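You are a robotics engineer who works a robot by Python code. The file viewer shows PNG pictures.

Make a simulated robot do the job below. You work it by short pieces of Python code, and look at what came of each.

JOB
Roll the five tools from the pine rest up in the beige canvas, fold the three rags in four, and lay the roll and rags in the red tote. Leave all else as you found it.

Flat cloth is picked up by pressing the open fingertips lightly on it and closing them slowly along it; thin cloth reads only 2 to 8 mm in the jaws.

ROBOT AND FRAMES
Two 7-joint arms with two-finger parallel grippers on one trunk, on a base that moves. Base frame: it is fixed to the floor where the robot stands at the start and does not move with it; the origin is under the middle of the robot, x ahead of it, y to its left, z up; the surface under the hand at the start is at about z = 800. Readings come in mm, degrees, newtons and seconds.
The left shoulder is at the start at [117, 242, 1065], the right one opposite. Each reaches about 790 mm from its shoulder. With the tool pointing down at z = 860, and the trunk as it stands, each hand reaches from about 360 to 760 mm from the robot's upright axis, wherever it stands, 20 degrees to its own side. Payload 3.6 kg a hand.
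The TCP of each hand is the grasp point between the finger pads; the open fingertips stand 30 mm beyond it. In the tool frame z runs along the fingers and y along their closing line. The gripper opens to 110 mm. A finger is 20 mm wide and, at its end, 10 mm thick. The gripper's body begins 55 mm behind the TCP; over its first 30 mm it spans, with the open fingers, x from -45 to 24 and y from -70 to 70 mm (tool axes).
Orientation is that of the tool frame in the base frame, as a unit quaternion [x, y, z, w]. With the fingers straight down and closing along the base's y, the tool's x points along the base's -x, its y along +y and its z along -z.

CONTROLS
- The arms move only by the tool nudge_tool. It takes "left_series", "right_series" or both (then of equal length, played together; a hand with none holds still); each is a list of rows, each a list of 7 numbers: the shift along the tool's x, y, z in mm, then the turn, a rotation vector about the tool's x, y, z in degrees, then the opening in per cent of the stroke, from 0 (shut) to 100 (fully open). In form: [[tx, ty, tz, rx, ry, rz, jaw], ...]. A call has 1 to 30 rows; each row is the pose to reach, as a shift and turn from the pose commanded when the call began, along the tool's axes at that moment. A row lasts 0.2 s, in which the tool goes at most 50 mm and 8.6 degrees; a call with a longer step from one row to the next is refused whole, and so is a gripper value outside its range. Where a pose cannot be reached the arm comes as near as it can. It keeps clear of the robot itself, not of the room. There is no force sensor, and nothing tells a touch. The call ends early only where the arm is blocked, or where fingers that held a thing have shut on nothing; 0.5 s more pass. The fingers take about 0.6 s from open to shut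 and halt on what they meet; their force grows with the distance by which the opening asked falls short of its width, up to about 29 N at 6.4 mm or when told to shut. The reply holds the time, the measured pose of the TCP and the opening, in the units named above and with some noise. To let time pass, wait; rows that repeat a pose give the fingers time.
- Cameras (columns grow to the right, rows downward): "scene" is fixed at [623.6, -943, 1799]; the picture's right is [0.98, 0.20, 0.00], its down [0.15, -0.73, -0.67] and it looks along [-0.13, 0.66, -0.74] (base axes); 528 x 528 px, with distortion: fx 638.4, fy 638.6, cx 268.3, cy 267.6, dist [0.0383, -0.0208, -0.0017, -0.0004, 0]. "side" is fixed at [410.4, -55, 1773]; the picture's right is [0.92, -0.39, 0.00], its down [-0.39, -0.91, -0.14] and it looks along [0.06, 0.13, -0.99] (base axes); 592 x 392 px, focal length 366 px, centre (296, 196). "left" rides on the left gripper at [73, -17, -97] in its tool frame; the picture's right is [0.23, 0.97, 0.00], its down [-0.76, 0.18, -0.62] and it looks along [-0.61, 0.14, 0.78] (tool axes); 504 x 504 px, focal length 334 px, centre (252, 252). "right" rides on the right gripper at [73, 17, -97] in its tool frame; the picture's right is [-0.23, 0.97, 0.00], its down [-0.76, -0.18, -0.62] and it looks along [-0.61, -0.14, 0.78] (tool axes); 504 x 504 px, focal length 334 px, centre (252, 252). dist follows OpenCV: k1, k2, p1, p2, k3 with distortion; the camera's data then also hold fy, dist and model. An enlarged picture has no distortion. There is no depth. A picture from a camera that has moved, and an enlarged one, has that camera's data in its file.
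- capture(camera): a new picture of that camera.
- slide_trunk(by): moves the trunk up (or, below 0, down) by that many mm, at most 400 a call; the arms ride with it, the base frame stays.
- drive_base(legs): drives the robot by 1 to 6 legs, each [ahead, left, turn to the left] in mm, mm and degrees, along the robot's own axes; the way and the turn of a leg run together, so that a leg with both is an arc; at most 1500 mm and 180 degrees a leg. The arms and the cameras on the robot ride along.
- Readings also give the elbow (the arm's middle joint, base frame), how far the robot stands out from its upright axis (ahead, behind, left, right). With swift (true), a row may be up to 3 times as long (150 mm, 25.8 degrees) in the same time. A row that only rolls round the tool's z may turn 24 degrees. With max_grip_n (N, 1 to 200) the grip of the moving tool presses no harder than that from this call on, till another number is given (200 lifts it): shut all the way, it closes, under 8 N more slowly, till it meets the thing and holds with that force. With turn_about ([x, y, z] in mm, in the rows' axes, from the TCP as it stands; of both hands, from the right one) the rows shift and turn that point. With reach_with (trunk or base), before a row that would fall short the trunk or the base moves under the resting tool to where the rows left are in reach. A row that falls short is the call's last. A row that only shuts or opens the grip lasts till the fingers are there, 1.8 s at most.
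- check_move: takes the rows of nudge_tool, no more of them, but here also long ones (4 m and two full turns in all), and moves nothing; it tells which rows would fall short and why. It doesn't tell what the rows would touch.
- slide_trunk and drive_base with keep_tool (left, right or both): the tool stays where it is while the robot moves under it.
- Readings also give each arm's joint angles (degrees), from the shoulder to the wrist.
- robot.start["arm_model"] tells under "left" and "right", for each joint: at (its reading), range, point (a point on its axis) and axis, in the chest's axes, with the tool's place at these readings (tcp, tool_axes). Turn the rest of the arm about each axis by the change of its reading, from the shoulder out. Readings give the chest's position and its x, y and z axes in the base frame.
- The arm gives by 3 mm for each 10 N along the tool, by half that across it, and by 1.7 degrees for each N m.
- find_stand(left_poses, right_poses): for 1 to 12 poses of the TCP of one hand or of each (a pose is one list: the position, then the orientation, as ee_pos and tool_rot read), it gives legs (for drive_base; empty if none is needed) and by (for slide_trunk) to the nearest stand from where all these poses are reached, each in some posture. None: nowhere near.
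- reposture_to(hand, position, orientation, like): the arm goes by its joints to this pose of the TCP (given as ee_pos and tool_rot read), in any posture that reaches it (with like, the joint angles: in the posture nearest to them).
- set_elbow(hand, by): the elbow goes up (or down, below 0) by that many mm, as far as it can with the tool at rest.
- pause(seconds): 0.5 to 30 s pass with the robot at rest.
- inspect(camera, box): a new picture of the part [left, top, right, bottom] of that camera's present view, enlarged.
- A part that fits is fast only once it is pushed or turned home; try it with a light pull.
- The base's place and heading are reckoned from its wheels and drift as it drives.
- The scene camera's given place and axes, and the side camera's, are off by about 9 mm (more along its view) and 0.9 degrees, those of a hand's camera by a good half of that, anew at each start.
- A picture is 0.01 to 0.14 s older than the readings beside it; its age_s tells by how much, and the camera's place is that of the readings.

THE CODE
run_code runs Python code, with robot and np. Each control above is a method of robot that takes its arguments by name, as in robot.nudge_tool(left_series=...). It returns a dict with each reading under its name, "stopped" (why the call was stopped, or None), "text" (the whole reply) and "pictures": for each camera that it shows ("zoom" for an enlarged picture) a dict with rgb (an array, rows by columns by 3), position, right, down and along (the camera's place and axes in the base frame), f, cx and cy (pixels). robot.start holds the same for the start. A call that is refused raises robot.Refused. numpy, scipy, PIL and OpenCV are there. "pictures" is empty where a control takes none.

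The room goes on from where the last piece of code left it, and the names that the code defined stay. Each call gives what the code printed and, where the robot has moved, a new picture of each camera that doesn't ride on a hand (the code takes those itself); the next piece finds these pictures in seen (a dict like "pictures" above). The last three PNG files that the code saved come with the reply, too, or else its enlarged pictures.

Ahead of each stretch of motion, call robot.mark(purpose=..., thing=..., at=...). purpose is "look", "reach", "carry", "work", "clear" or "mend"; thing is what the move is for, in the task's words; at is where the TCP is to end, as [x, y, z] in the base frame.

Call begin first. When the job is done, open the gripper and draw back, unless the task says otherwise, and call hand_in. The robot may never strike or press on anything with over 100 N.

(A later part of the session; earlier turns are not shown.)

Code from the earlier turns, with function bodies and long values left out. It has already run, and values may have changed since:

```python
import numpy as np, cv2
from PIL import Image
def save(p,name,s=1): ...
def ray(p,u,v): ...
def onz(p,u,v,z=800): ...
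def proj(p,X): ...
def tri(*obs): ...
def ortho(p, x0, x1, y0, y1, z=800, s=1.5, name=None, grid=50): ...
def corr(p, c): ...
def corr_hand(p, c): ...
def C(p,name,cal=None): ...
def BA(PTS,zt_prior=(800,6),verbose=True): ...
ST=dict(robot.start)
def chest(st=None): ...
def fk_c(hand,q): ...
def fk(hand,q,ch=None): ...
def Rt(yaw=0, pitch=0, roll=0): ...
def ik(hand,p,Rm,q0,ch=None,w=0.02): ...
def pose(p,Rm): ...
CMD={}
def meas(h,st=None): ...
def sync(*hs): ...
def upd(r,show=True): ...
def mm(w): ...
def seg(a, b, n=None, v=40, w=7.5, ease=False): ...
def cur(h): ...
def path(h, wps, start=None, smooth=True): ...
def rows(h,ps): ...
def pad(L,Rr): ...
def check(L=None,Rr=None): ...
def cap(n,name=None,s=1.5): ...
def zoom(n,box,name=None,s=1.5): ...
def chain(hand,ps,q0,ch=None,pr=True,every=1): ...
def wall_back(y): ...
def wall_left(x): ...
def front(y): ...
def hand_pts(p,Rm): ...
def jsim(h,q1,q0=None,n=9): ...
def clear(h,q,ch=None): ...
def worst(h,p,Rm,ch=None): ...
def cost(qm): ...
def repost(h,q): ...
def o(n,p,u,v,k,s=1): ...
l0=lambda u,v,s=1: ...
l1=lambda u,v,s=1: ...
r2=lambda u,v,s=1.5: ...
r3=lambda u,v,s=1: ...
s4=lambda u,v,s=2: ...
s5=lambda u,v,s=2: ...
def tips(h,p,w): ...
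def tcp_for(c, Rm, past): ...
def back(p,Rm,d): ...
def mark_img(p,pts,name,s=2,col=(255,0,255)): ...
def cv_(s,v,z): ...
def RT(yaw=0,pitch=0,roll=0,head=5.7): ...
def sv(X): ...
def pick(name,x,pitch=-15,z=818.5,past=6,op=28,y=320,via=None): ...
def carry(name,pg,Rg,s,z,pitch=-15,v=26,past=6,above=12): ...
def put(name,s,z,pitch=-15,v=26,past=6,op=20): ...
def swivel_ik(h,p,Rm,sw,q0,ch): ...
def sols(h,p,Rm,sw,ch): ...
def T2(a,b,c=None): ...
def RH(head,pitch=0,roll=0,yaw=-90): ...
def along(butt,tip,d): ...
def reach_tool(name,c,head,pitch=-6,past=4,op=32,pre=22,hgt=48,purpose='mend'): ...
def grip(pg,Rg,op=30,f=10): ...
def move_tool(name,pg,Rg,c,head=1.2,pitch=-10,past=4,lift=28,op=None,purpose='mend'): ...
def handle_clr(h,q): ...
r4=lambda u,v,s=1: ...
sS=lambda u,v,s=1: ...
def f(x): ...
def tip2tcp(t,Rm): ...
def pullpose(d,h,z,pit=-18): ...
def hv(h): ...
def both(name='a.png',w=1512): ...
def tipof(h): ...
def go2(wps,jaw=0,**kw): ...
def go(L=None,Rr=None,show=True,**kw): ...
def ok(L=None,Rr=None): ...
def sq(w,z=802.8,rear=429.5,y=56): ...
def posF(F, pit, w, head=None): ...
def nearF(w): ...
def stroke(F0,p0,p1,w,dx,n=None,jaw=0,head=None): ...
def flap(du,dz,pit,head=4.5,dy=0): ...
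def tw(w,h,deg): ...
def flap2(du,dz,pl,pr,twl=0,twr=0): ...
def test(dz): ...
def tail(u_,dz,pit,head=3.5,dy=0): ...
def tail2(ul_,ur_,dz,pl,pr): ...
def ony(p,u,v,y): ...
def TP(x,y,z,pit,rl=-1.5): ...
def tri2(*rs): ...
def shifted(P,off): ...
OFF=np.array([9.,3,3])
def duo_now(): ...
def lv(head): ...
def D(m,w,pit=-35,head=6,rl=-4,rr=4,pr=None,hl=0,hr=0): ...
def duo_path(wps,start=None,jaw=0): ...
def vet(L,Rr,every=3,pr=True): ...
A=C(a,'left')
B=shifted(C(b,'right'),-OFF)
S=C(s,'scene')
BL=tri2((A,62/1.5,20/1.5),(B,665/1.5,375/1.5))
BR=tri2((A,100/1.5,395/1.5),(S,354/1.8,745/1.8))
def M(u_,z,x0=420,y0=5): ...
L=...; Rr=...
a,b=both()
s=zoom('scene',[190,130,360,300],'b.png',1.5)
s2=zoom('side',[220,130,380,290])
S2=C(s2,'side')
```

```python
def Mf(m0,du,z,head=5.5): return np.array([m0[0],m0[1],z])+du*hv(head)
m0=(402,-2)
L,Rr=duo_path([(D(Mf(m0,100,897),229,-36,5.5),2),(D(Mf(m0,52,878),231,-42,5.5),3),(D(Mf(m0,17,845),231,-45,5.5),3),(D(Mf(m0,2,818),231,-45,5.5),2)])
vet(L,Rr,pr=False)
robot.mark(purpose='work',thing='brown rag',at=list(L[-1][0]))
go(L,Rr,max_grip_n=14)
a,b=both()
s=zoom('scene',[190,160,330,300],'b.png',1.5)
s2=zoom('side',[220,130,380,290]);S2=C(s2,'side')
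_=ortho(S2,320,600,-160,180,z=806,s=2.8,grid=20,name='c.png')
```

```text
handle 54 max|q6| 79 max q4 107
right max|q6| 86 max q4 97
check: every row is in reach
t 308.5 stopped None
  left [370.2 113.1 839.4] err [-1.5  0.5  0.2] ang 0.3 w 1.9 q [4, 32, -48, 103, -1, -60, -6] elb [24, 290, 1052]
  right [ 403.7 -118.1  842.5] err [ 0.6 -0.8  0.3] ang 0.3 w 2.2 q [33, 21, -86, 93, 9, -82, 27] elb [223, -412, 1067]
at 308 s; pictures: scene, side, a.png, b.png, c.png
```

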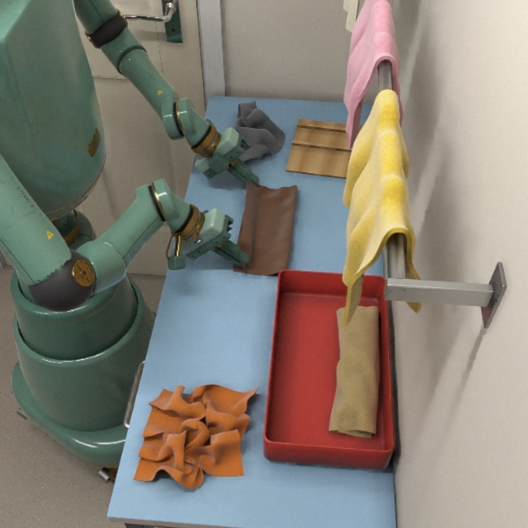

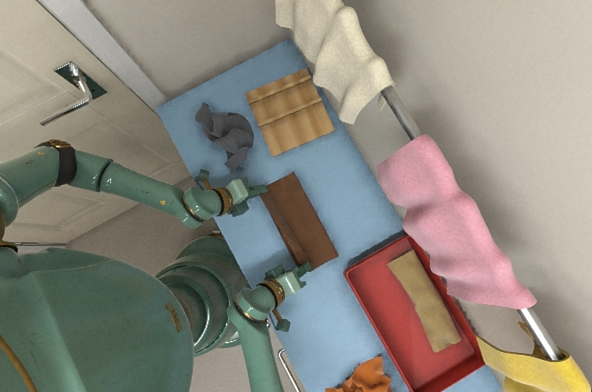

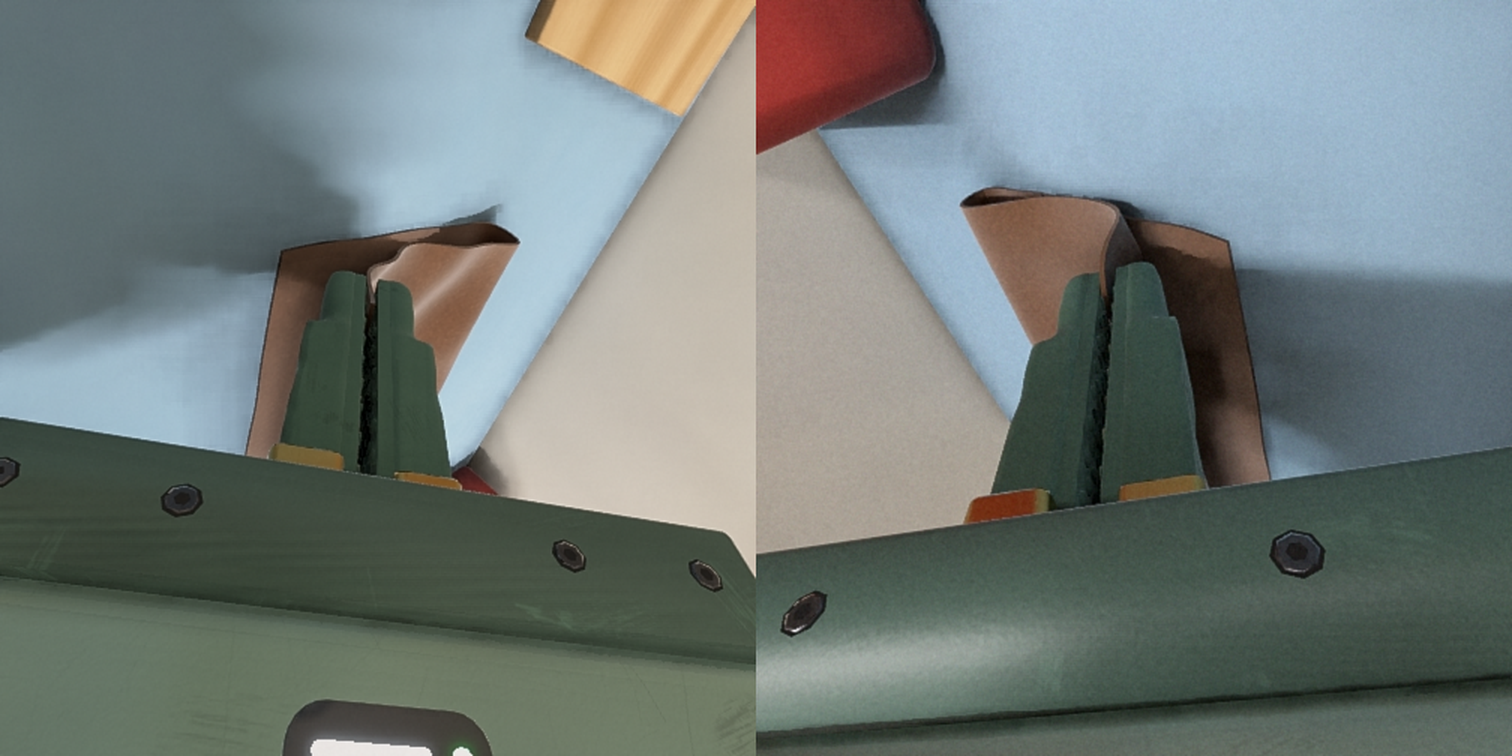

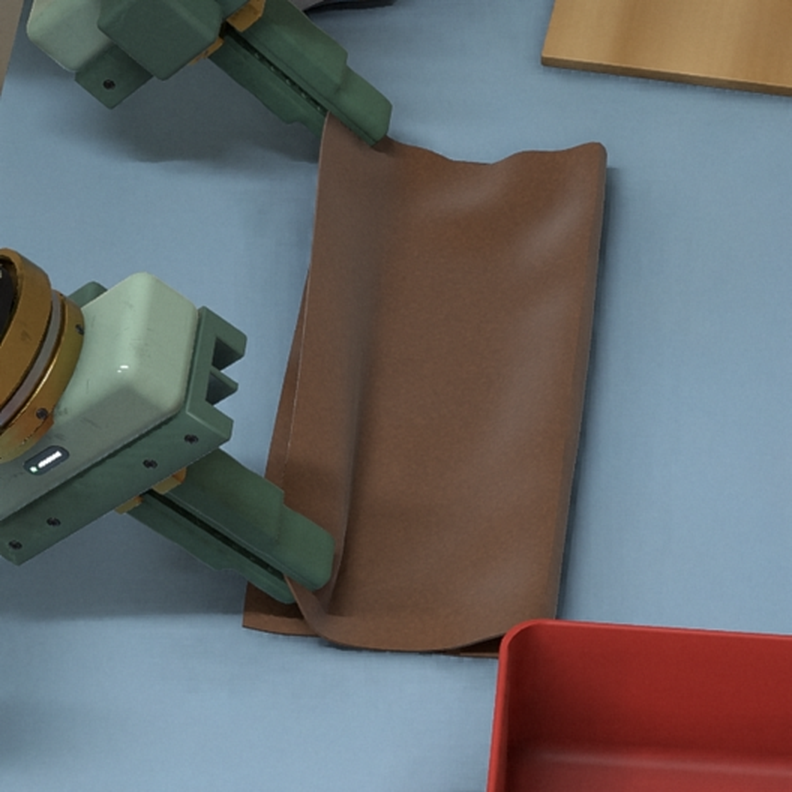

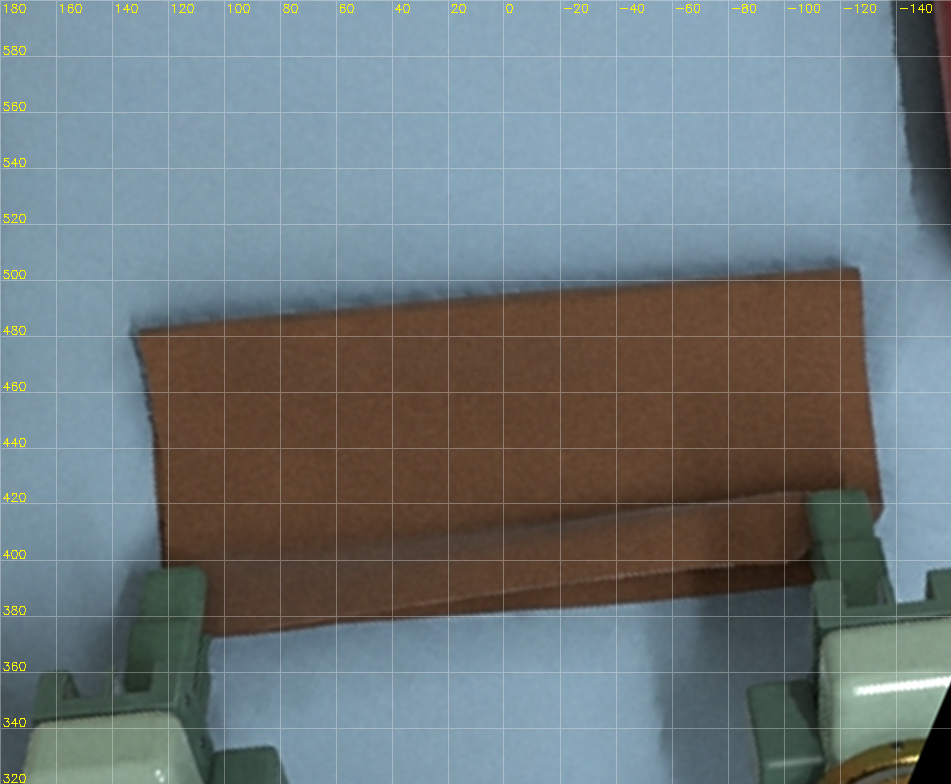

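```python
d0=duo_now()
d1=D(Mf((405,-1),0,812),230,-45,4.5)
L,Rr=duo_path([(d1,1,0)])
go(L,Rr,max_grip_n=14,show=False)
robot.mark(purpose='clear',thing='brown rag',at=[340,108,880])
L,Rr=duo_path([(D(Mf((405,-1),-1,815),230,-45,4.5),2,13),(D(Mf((405,-1),-30,826),230,-42,4.5),3,16),(D(Mf((405,-1),-42,865),240,-30,4.5),2,30)])
vet(L,Rr,pr=False)
go(L,Rr,max_grip_n=14)
a,b=both()
s=zoom('scene',[190,160,330,300],'b.png',1.5)
s2=zoom('side',[220,130,380,290]);S2=C(s2,'side')
_=ortho(S2,320,560,-160,180,z=804,s=2.8,grid=20,name='c.png')
```

```text
handle 38 max|q6| 84 max q4 119
right max|q6| 100 max q4 109
check: every row is in reach
t 311.6 stopped None
  left [337.3 116.4 891.3] err [-1.4  1.2  0.4] ang 0.2 w 30.1 q [6, 38, -44, 119, 31, -84, -11] elb [29, 316, 1069]
  right [ 366.6 -125.   894.7] err [-0.2 -0.4  0.8] ang 0.1 w 30.1 q [32, 24, -77, 110, 36, -100, 22] elb [222, -429, 1072]
at 312 s; pictures: scene, side, a.png, b.png, c.png
```

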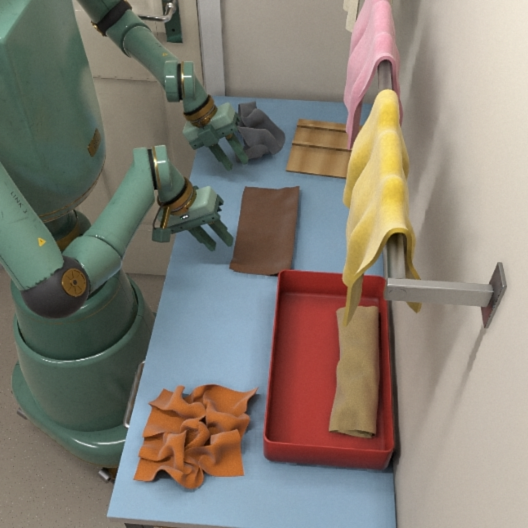

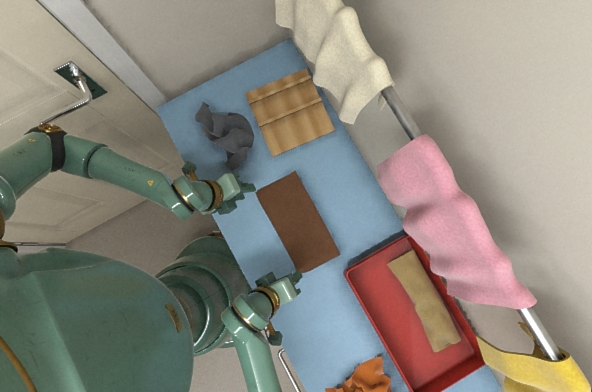

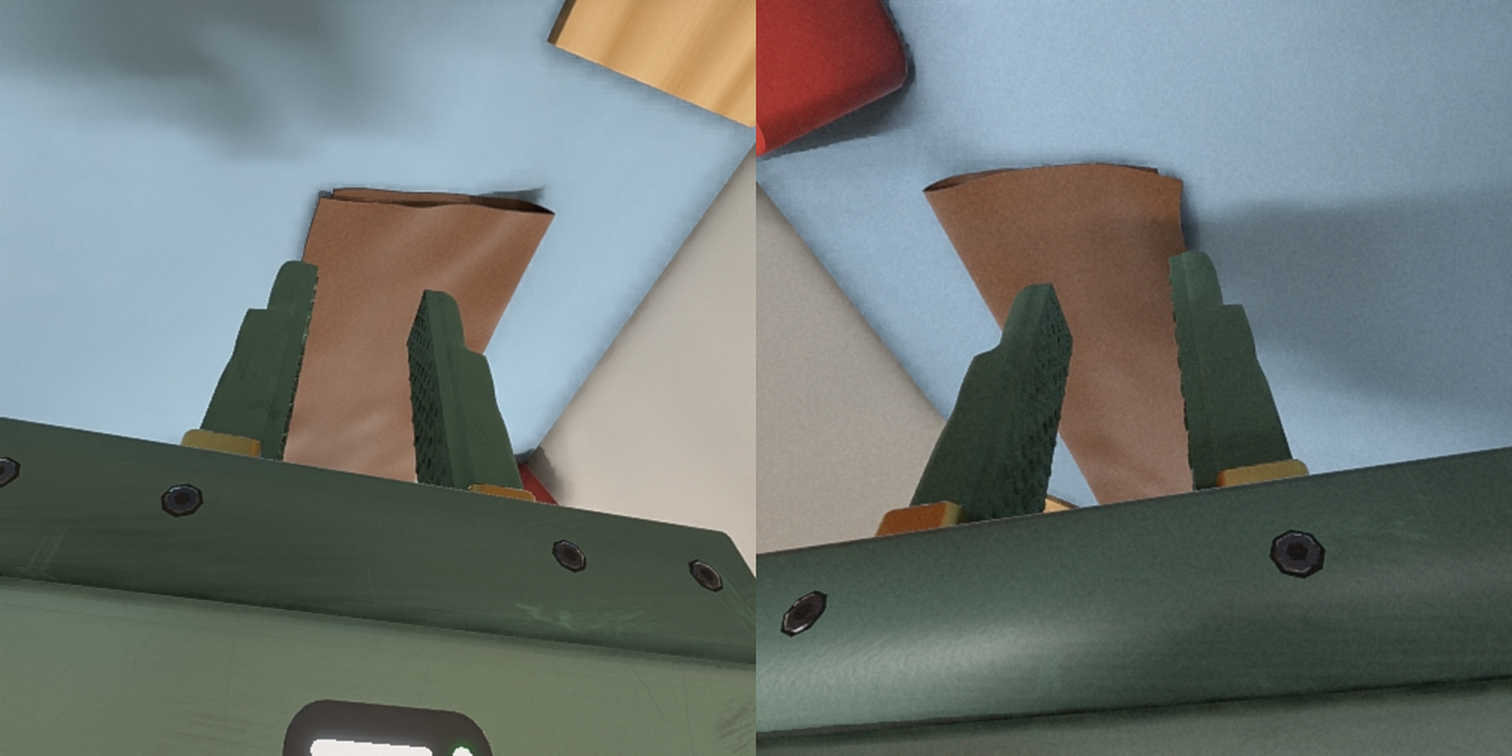

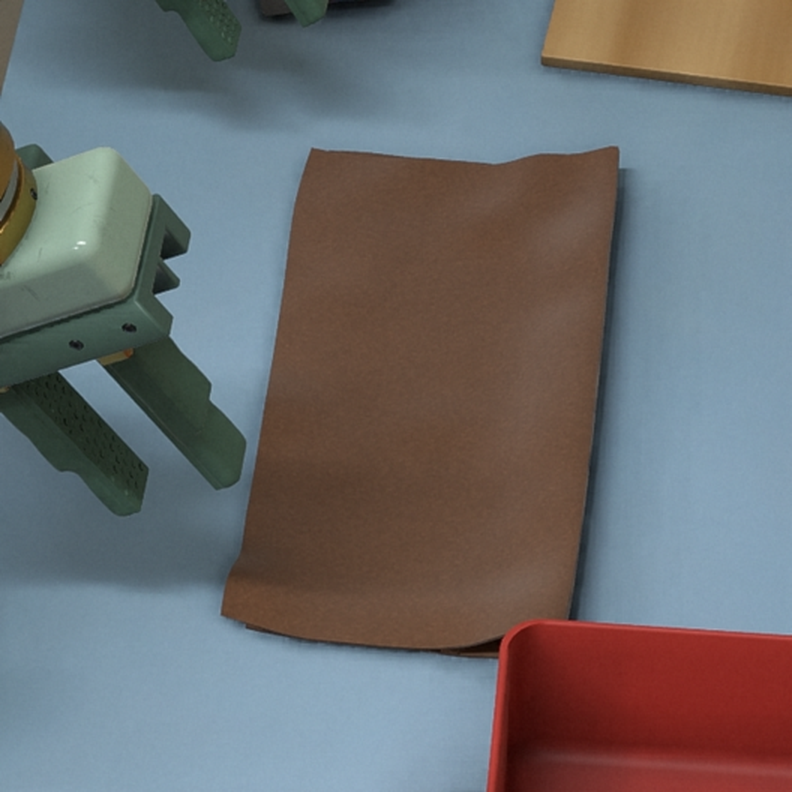

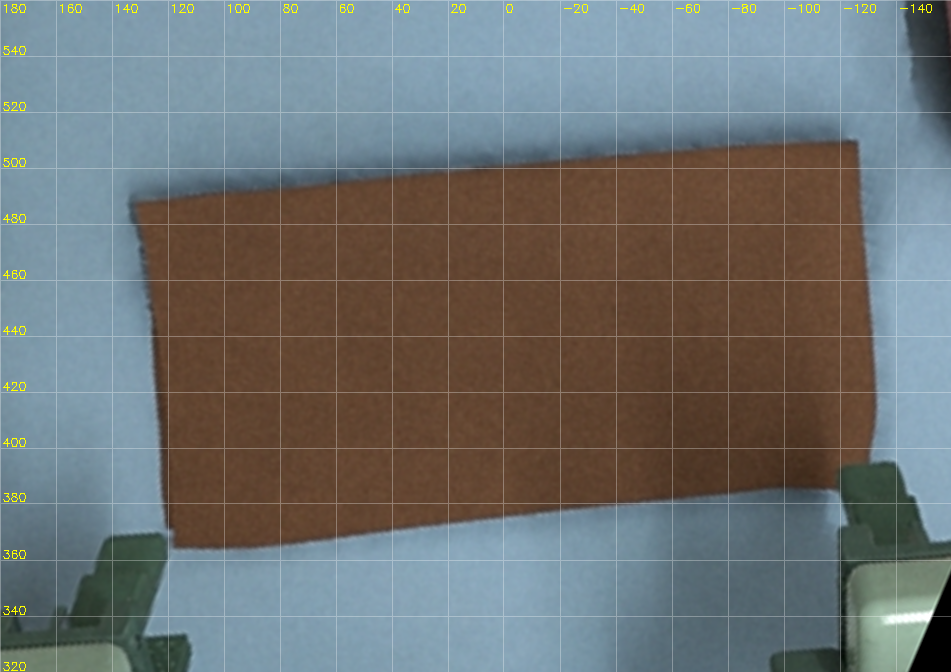

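```python
RF=RH(4,0,-3,0)   # closing along y, camera toward the robot, outer (right) finger a touch lower?
print(RF.apply([0,1,0]),RF.apply([0,0,1]))
RF=RH(4,0,2,0); print(RF.apply([0,1,0]),RF.apply([0,0,1]))
tF=np.array([440,-126,799.])
RP=RH(6,-8,8,0)
L=path('left',[((380,40,925),RH(5,-18,-2,-55),34,6),(tip2tcp(tF+[0,0,85],RF),RF,34,8)])
Rr=path('right',[((380,-230,935),RH(5,-20,4,50),34,6),((420,-330,965),RP,38,8)])
vet(L,Rr,every=4)
c_,Rc_=chest(); ch=(c_+[12,1,-58],Rc_)
q0=chain('left',L,ST['left_joint angles'],pr=False)[-1]
chain('left',[(tip2tcp(tF,RF),RF),((436,-60,930),RH(4,0,-10,0)),((430,40,920),RH(4,0,-30,0)),((424,125,835),RH(4,0,-40,0))],q0,ch)
```

```text
[-0.1  1.  -0.1] [ 0.  -0.1 -1. ]
[-0.1  1.   0. ] [-0.  0. -1.]
[346, 103, 897] e0.0 [7, 33, -43, 118, 34, -90, -7] elb [38, 295, 1056] wr [256, 105, 1064]
[373, 53, 919] e0.0 [11, 14, -35, 112, 43, -114, 14] elb [71, 203, 1026] wr [308, 53, 1098]
[403, -23, 921] e0.0 [16, -8, -30, 95, 36, -126, 38] elb [111, 89, 1034] wr [364, -31, 1107]
[433, -106, 915] e0.0 [30, -21, -30, 67, 37, -124, 70] elb [176, 30, 1083] wr [425, -115, 1105]
[440, -127, 914] e0.0 [37, -21, -36, 57, 44, -120, 80] elb [202, 31, 1103] wr [441, -134, 1104]
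handle 54 max|q6| 126 max q4 118
[369, -142, 901] e0.0 [31, 27, -74, 112, 39, -101, 26] elb [216, -442, 1074] wr [280, -159, 1068]
[378, -212, 928] e0.0 [26, 37, -60, 120, 53, -103, 42] elb [198, -496, 1091] wr [309, -229, 1105]
[395, -268, 946] e0.0 [26, 44, -50, 120, 68, -103, 58] elb [192, -529, 1113] wr [347, -285, 1129]
[415, -318, 961] e0.0 [26, 50, -42, 115, 82, -101, 72] elb [190, -555, 1137] wr [387, -343, 1148]
[420, -330, 965] e0.0 [26, 51, -40, 113, 85, -101, 75] elb [190, -561, 1144] wr [397, -359, 1151]
right max|q6| 103 max q4 121
check: every row is in reach
[440, -127, 829] e0.0 [35, -20, -39, 56, 42, -115, 78] elb [207, 36, 1037] wr [441, -134, 1019]
[436, -60, 930] e0.0 [25, -21, -17, 89, 59, -150, 82] elb [171, 35, 1013] wr [434, -27, 1117]
[430, 40, 920] e0.0 [21, -11, 2, 98, 85, -152, 73] elb [154, 96, 987] wr [423, 135, 1085]
[424, 125, 835] e0.0 [20, -2, 16, 80, 82, -133, 40] elb [144, 147, 980] wr [415, 247, 981]
at 312 s; pictures: scene, side
```

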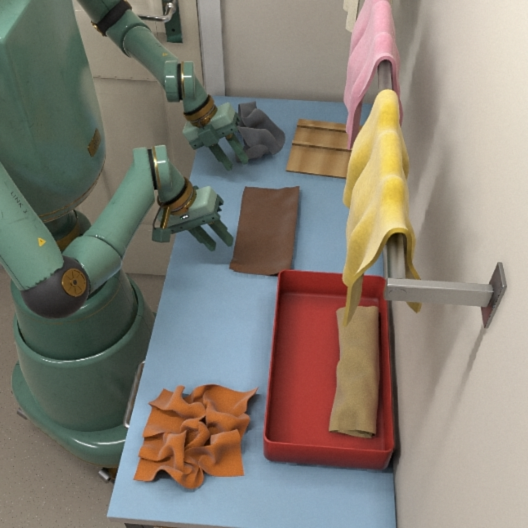

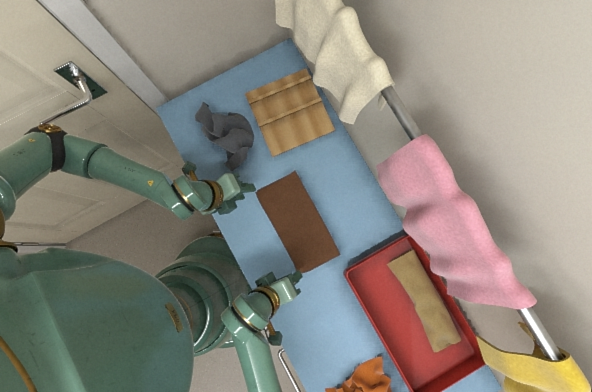

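```python
robot.mark(purpose='reach',thing='brown rag',at=[440,-127,829])
go(L,Rr,max_grip_n=10)
r=robot.slide_trunk(by=-58); upd(r,True); sync()
a=cap('left','a.png');A=C(a,'left')
_=ortho(A,360,530,-190,-60,z=803,s=5,grid=10,name='b.png')
```

```text
t 316.3 stopped None
  left [ 439.3 -127.   913.5] err [-0.8  0.  -0.5] ang 0.1 w 33.0 q [40, -17, -45, 58, 54, -119, 85] elb [216, 51, 1106]
  right [ 420.3 -331.1  965. ] err [ 0.3 -1.1  0. ] ang 0.2 w 35.8 q [25, 50, -38, 114, 85, -102, 75] elb [187, -558, 1139]
t 317.6 stopped None
  left [ 439.1 -126.8  856.5] err [ -1.    0.2 -57.5] ang 0.2 w 33.0 q [40, -16, -45, 62, 55, -122, 88] elb [219, 54, 1039]
  right [ 420.  -330.6  907.4] err [  0.   -0.6 -57.6] ang 0.2 w 35.8 q [37, 58, -54, 116, 85, -91, 77] elb [212, -580, 1121]
at 318 s; pictures: scene, side, a.png, b.png
```

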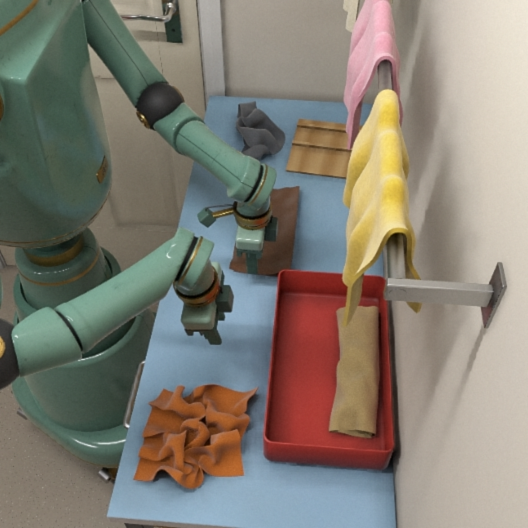

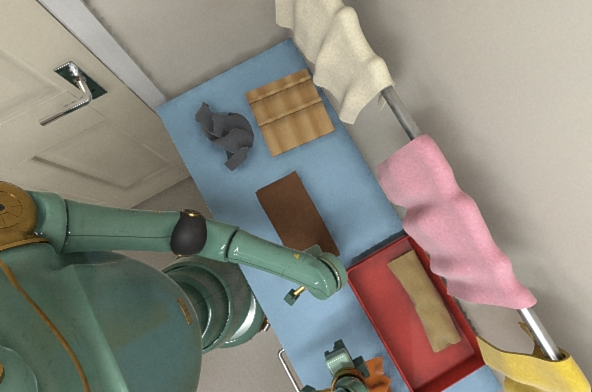

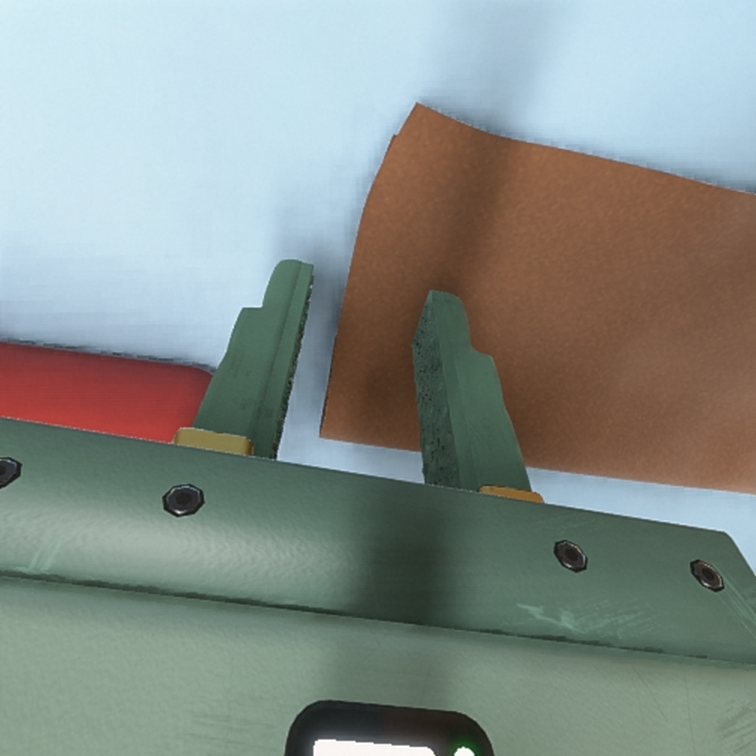

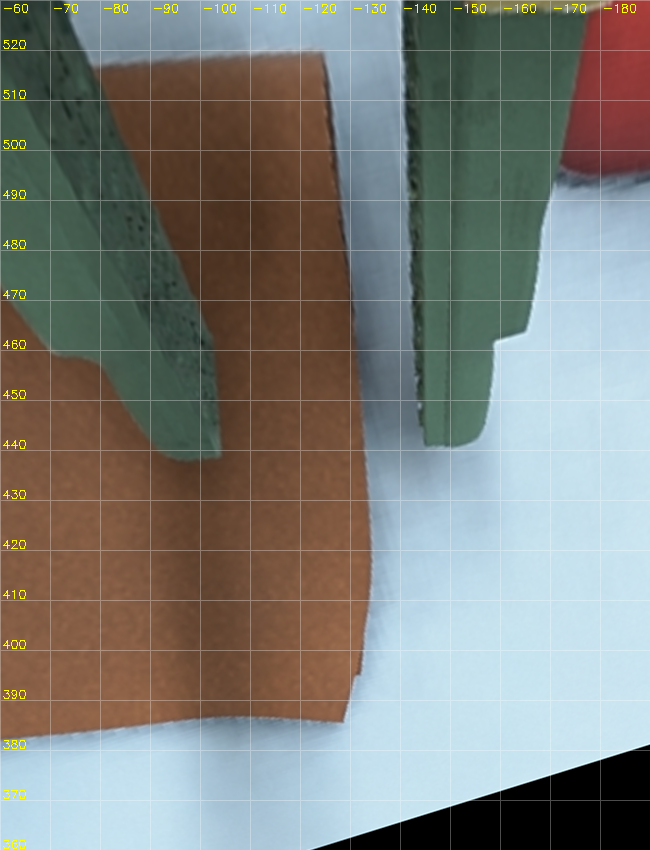

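```python
RF=RH(4,0,4,0)
tF=np.array([441,-126,799.])
L=path('left',[(tip2tcp(tF+[0,0,8],RF),RF,33,2),(tip2tcp(tF,RF),RF,33,2)],smooth=False)
go(L,None,max_grip_n=8)
ez=meas('left')[0][2]-CMD['left'][0][2]; print('ez',ez)
dz=min(0,max(-2.5,ez-1.8))
L=path('left',[(tip2tcp(tF+4*lv(4)+[0,0,dz],RF),RF,0,8),(None,None,0,2)],smooth=False)
go(L,None,max_grip_n=8)
a=cap('left','a.png')
s=zoom('scene',[215,215,305,295],'b.png',1.5)
```

```text
t 318.6 stopped None
  left [ 441.6 -128.4  830.1] err [ 0.5 -0.3  1.2] ang 0.5 w 32.6 q [43, -16, -52, 53, 55, -113, 86] elb [230, 52, 1050]
  right [ 419.7 -330.6  906.9] err [-0.3  0.  -0.5] ang 0.1 w 35.8 q [37, 58, -54, 116, 85, -91, 77] elb [211, -580, 1121]
ez 1.1730784922052635
t 321.8 stopped None
  left [ 441.7 -126.1  830.4] err [ 0.8 -2.   2.1] ang 0.5 w 12.5 q [43, -16, -52, 54, 55, -114, 85] elb [229, 55, 1047]
  right [ 420.2 -331.   906.1] err [ 0.2 -0.4 -1.3] ang 0.2 w 35.8 q [37, 58, -54, 116, 85, -91, 77] elb [211, -580, 1121]
at 322 s; pictures: scene, side, a.png, b.png
```

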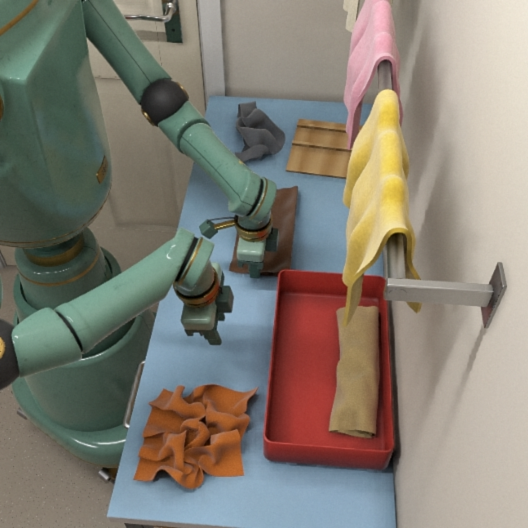

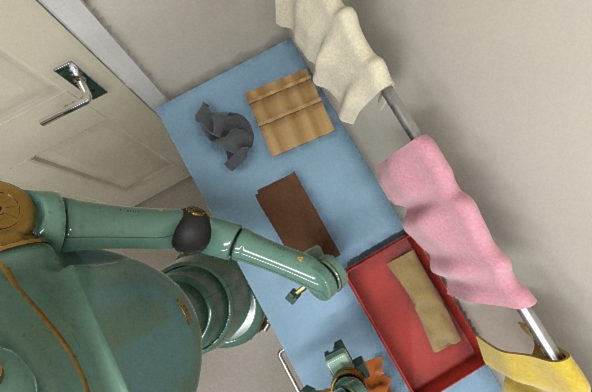

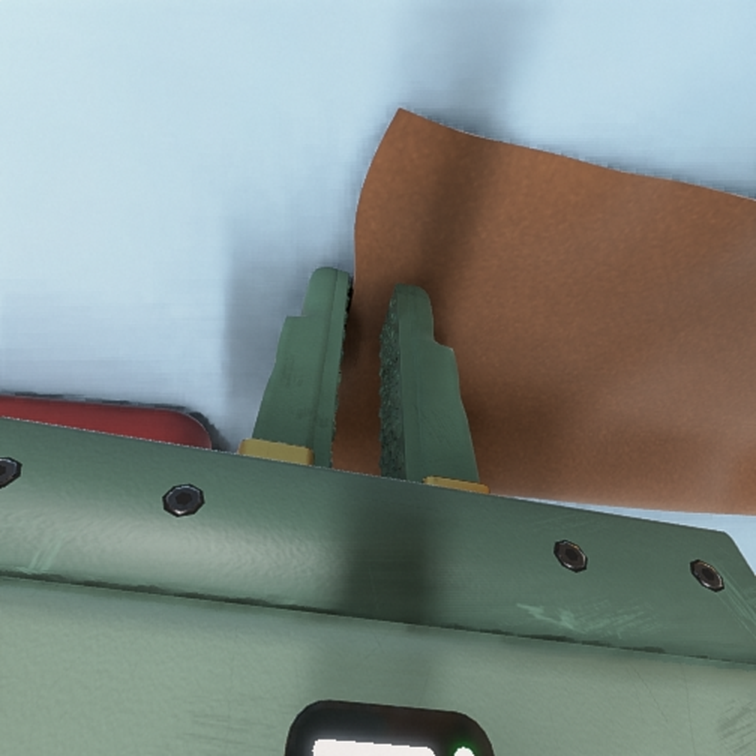

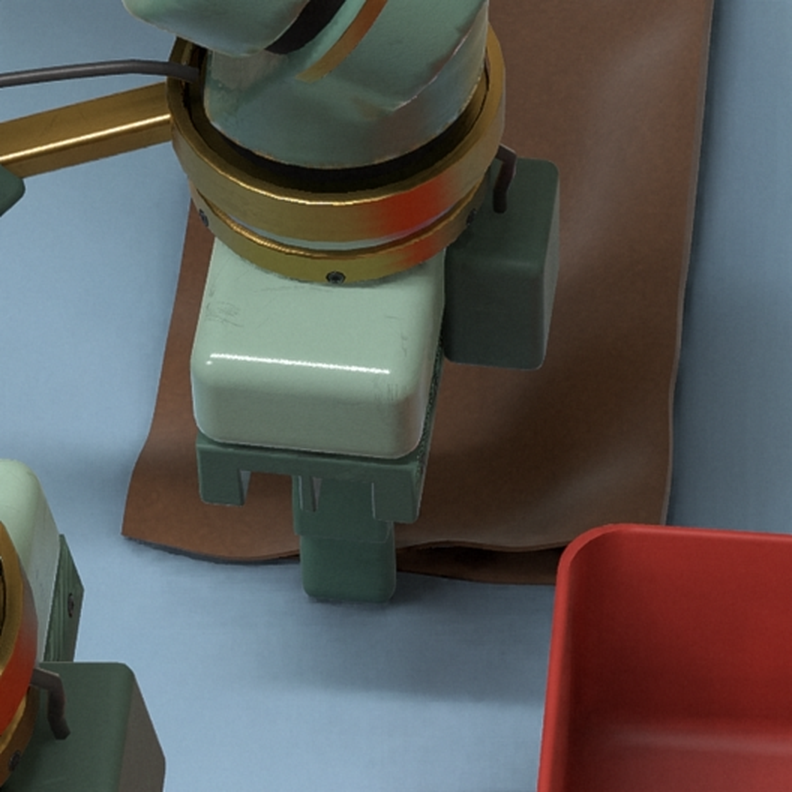

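```python
z=zoom('left',[180,130,320,270],'c.png',1.3)
L=path('left',[(None,None,0,4)],smooth=False)
go(L,None,max_grip_n=16)
a=cap('left','a.png')
s=zoom('scene',[215,215,305,295],'b.png',1.5)
```

```text
t 322.9 stopped None
  left [ 441.4 -126.1  833.4] err [ 0.5 -2.   5.1] ang 0.4 w 5.8 q [42, -16, -51, 55, 55, -114, 86] elb [229, 56, 1047]
  right [ 419.6 -330.8  906.8] err [-0.4 -0.2 -0.6] ang 0.0 w 35.8 q [37, 58, -54, 116, 85, -91, 77] elb [211, -580, 1121]
at 323 s; pictures: scene, side, c.png, a.png, b.png
```

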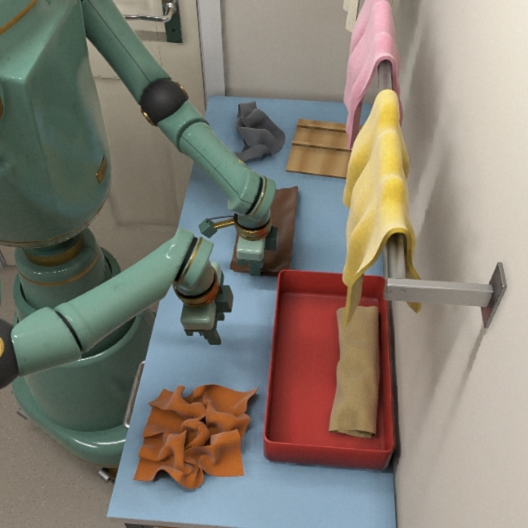

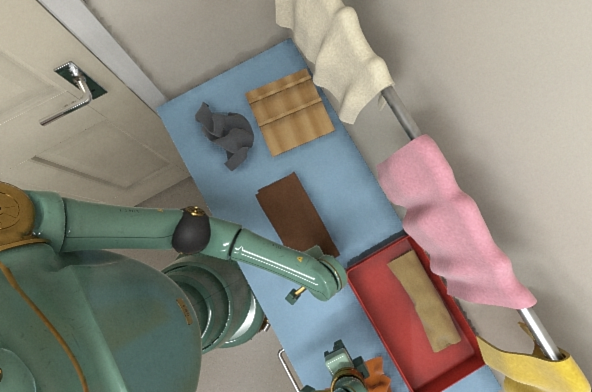

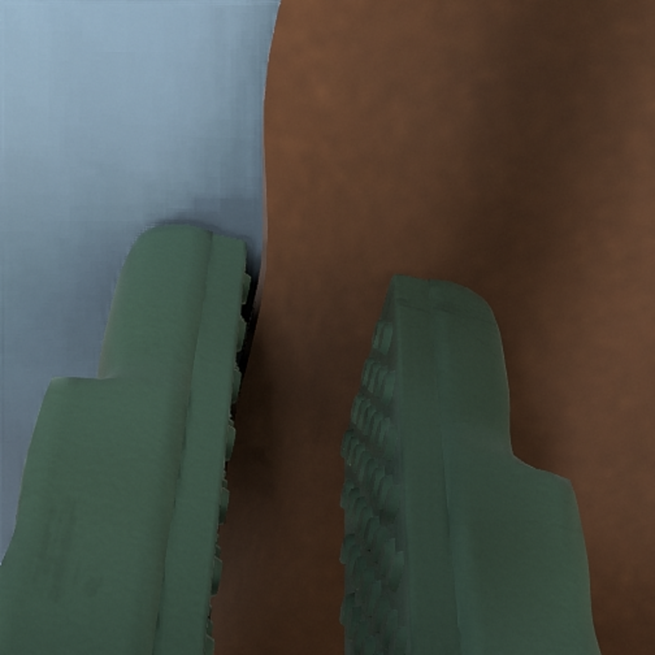

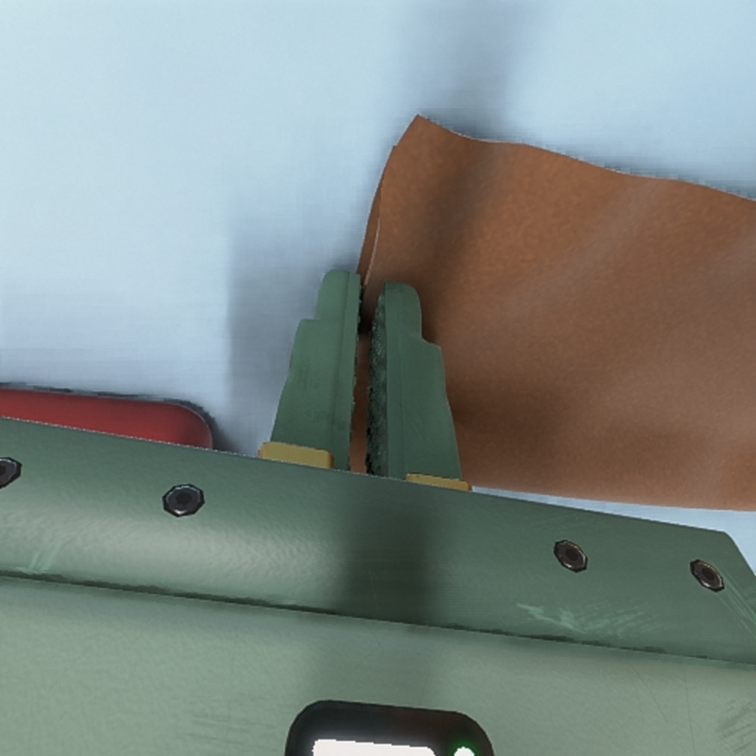

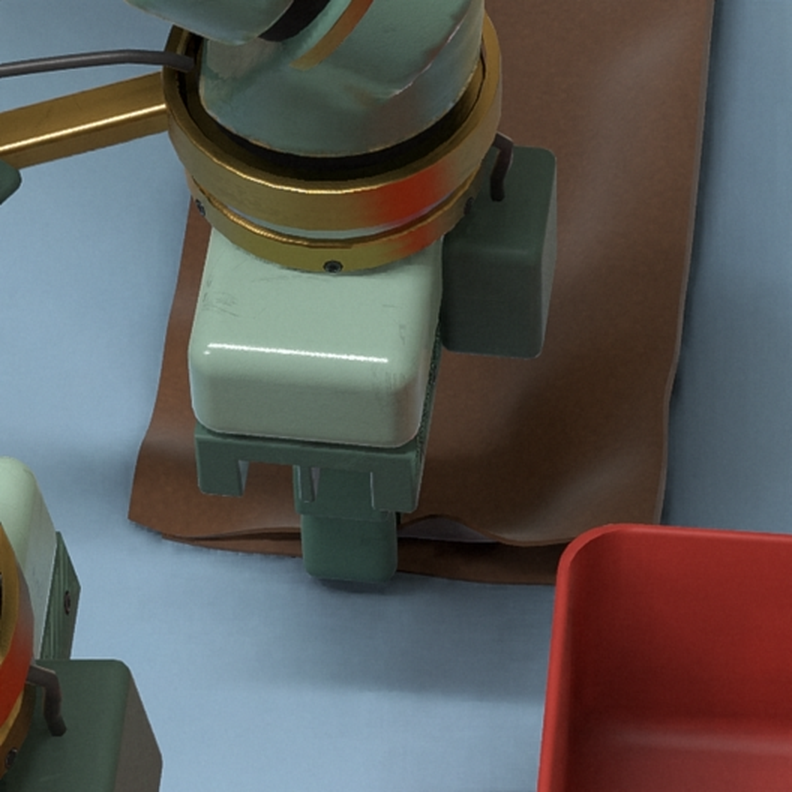

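```python
robot.mark(purpose='work',thing='brown rag',at=[425,125,838])
L=path('left',[(tip2tcp(tF+8*lv(4)+[0,0,22],RF),RF,0,3)],smooth=False)
go(L,None,max_grip_n=12)
a=cap('left','a.png')
s=zoom('scene',[215,215,305,295],'b.png',1.5)
b=cap('right','c.png')
```

```text
t 324.4 stopped None
  left [ 441.1 -119.6  850.5] err [ 0.5  0.5 -0.4] ang 0.3 w 1.9 q [42, -15, -49, 60, 57, -121, 89] elb [226, 61, 1042]
  right [ 420.3 -330.8  906.4] err [ 0.3 -0.2 -1. ] ang 0.2 w 35.8 q [37, 58, -54, 116, 85, -91, 77] elb [211, -580, 1121]
at 325 s; pictures: scene, side, a.png, b.png, c.png
```

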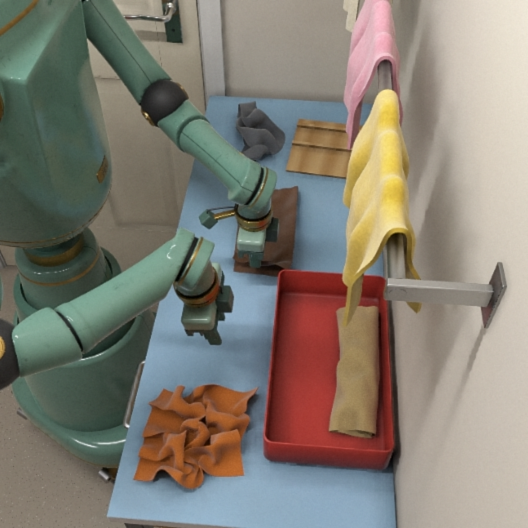

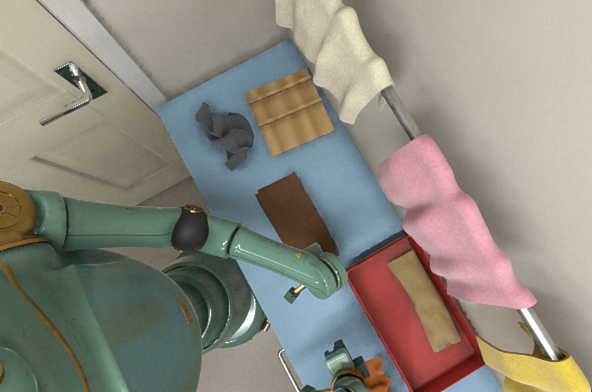

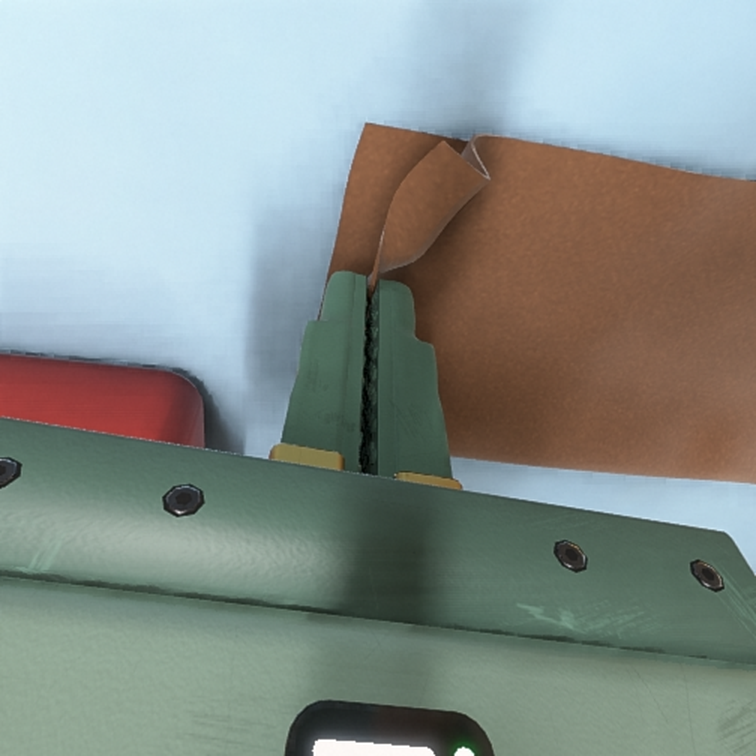

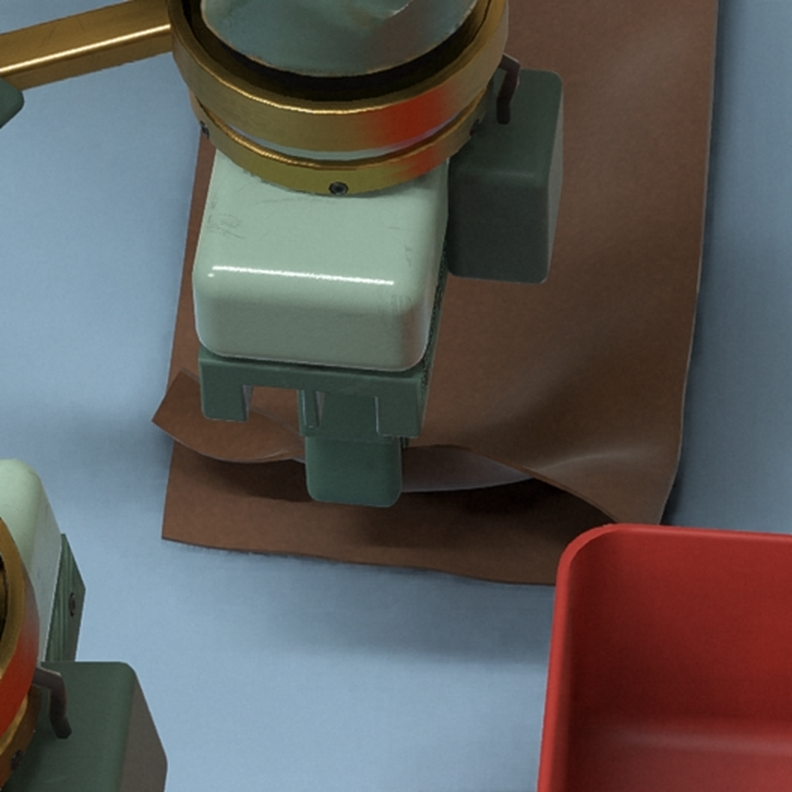

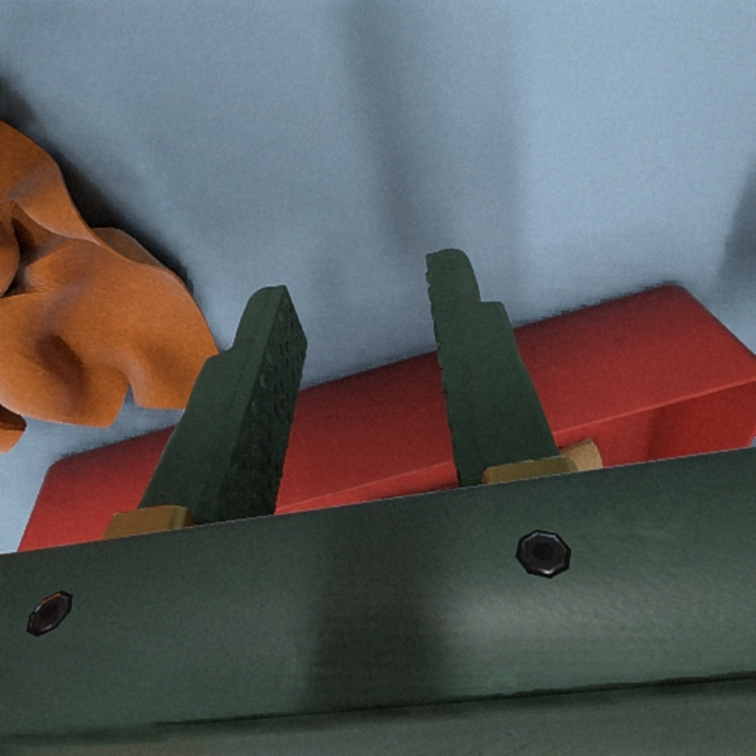

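```python
robot.mark(purpose='mend',thing='brown rag',at=[441,-118,829])
RF=RH(4,0,2.5,0)
L=path('left',[(tip2tcp(tF+0*lv(4)+[0,0,11],RF),RF,0,2),(tip2tcp(tF-6*lv(4)+[0,0,8],RF),RF,14,2),(tip2tcp(tF-20*lv(4)+[0,0,8],RF),RF,14,2),(tip2tcp(tF-16*lv(4)+[0,0,24],RF),RF,24,1),(tip2tcp(tF+8*lv(4)+[0,0,24],RF),RF,52,2)],smooth=False)
go(L,None,max_grip_n=16)
a=cap('left','a.png');A=C(a,'left')
s=zoom('scene',[215,170,325,295],'b.png',1.5)
s2=zoom('side',[220,130,380,290]);S2=C(s2,'side')
i1=ortho(S2,350,530,-160,160,z=804,s=3,grid=10)
i2=ortho(A,350,530,-160,160,z=803,s=3,grid=10)
Image.fromarray(np.vstack([i1,i2])).save('c.png')
```

```text
t 326.7 stopped None
  left [ 440.5 -118.9  852.4] err [-0.   0.4 -0.6] ang 0.3 w 51.8 q [40, -14, -48, 62, 57, -121, 88] elb [222, 64, 1038]
  right [ 420.3 -330.5  906.5] err [ 0.3  0.1 -0.9] ang 0.2 w 35.8 q [37, 58, -54, 116, 85, -91, 77] elb [211, -580, 1121]
at 327 s; pictures: scene, side, a.png, b.png, c.png
```

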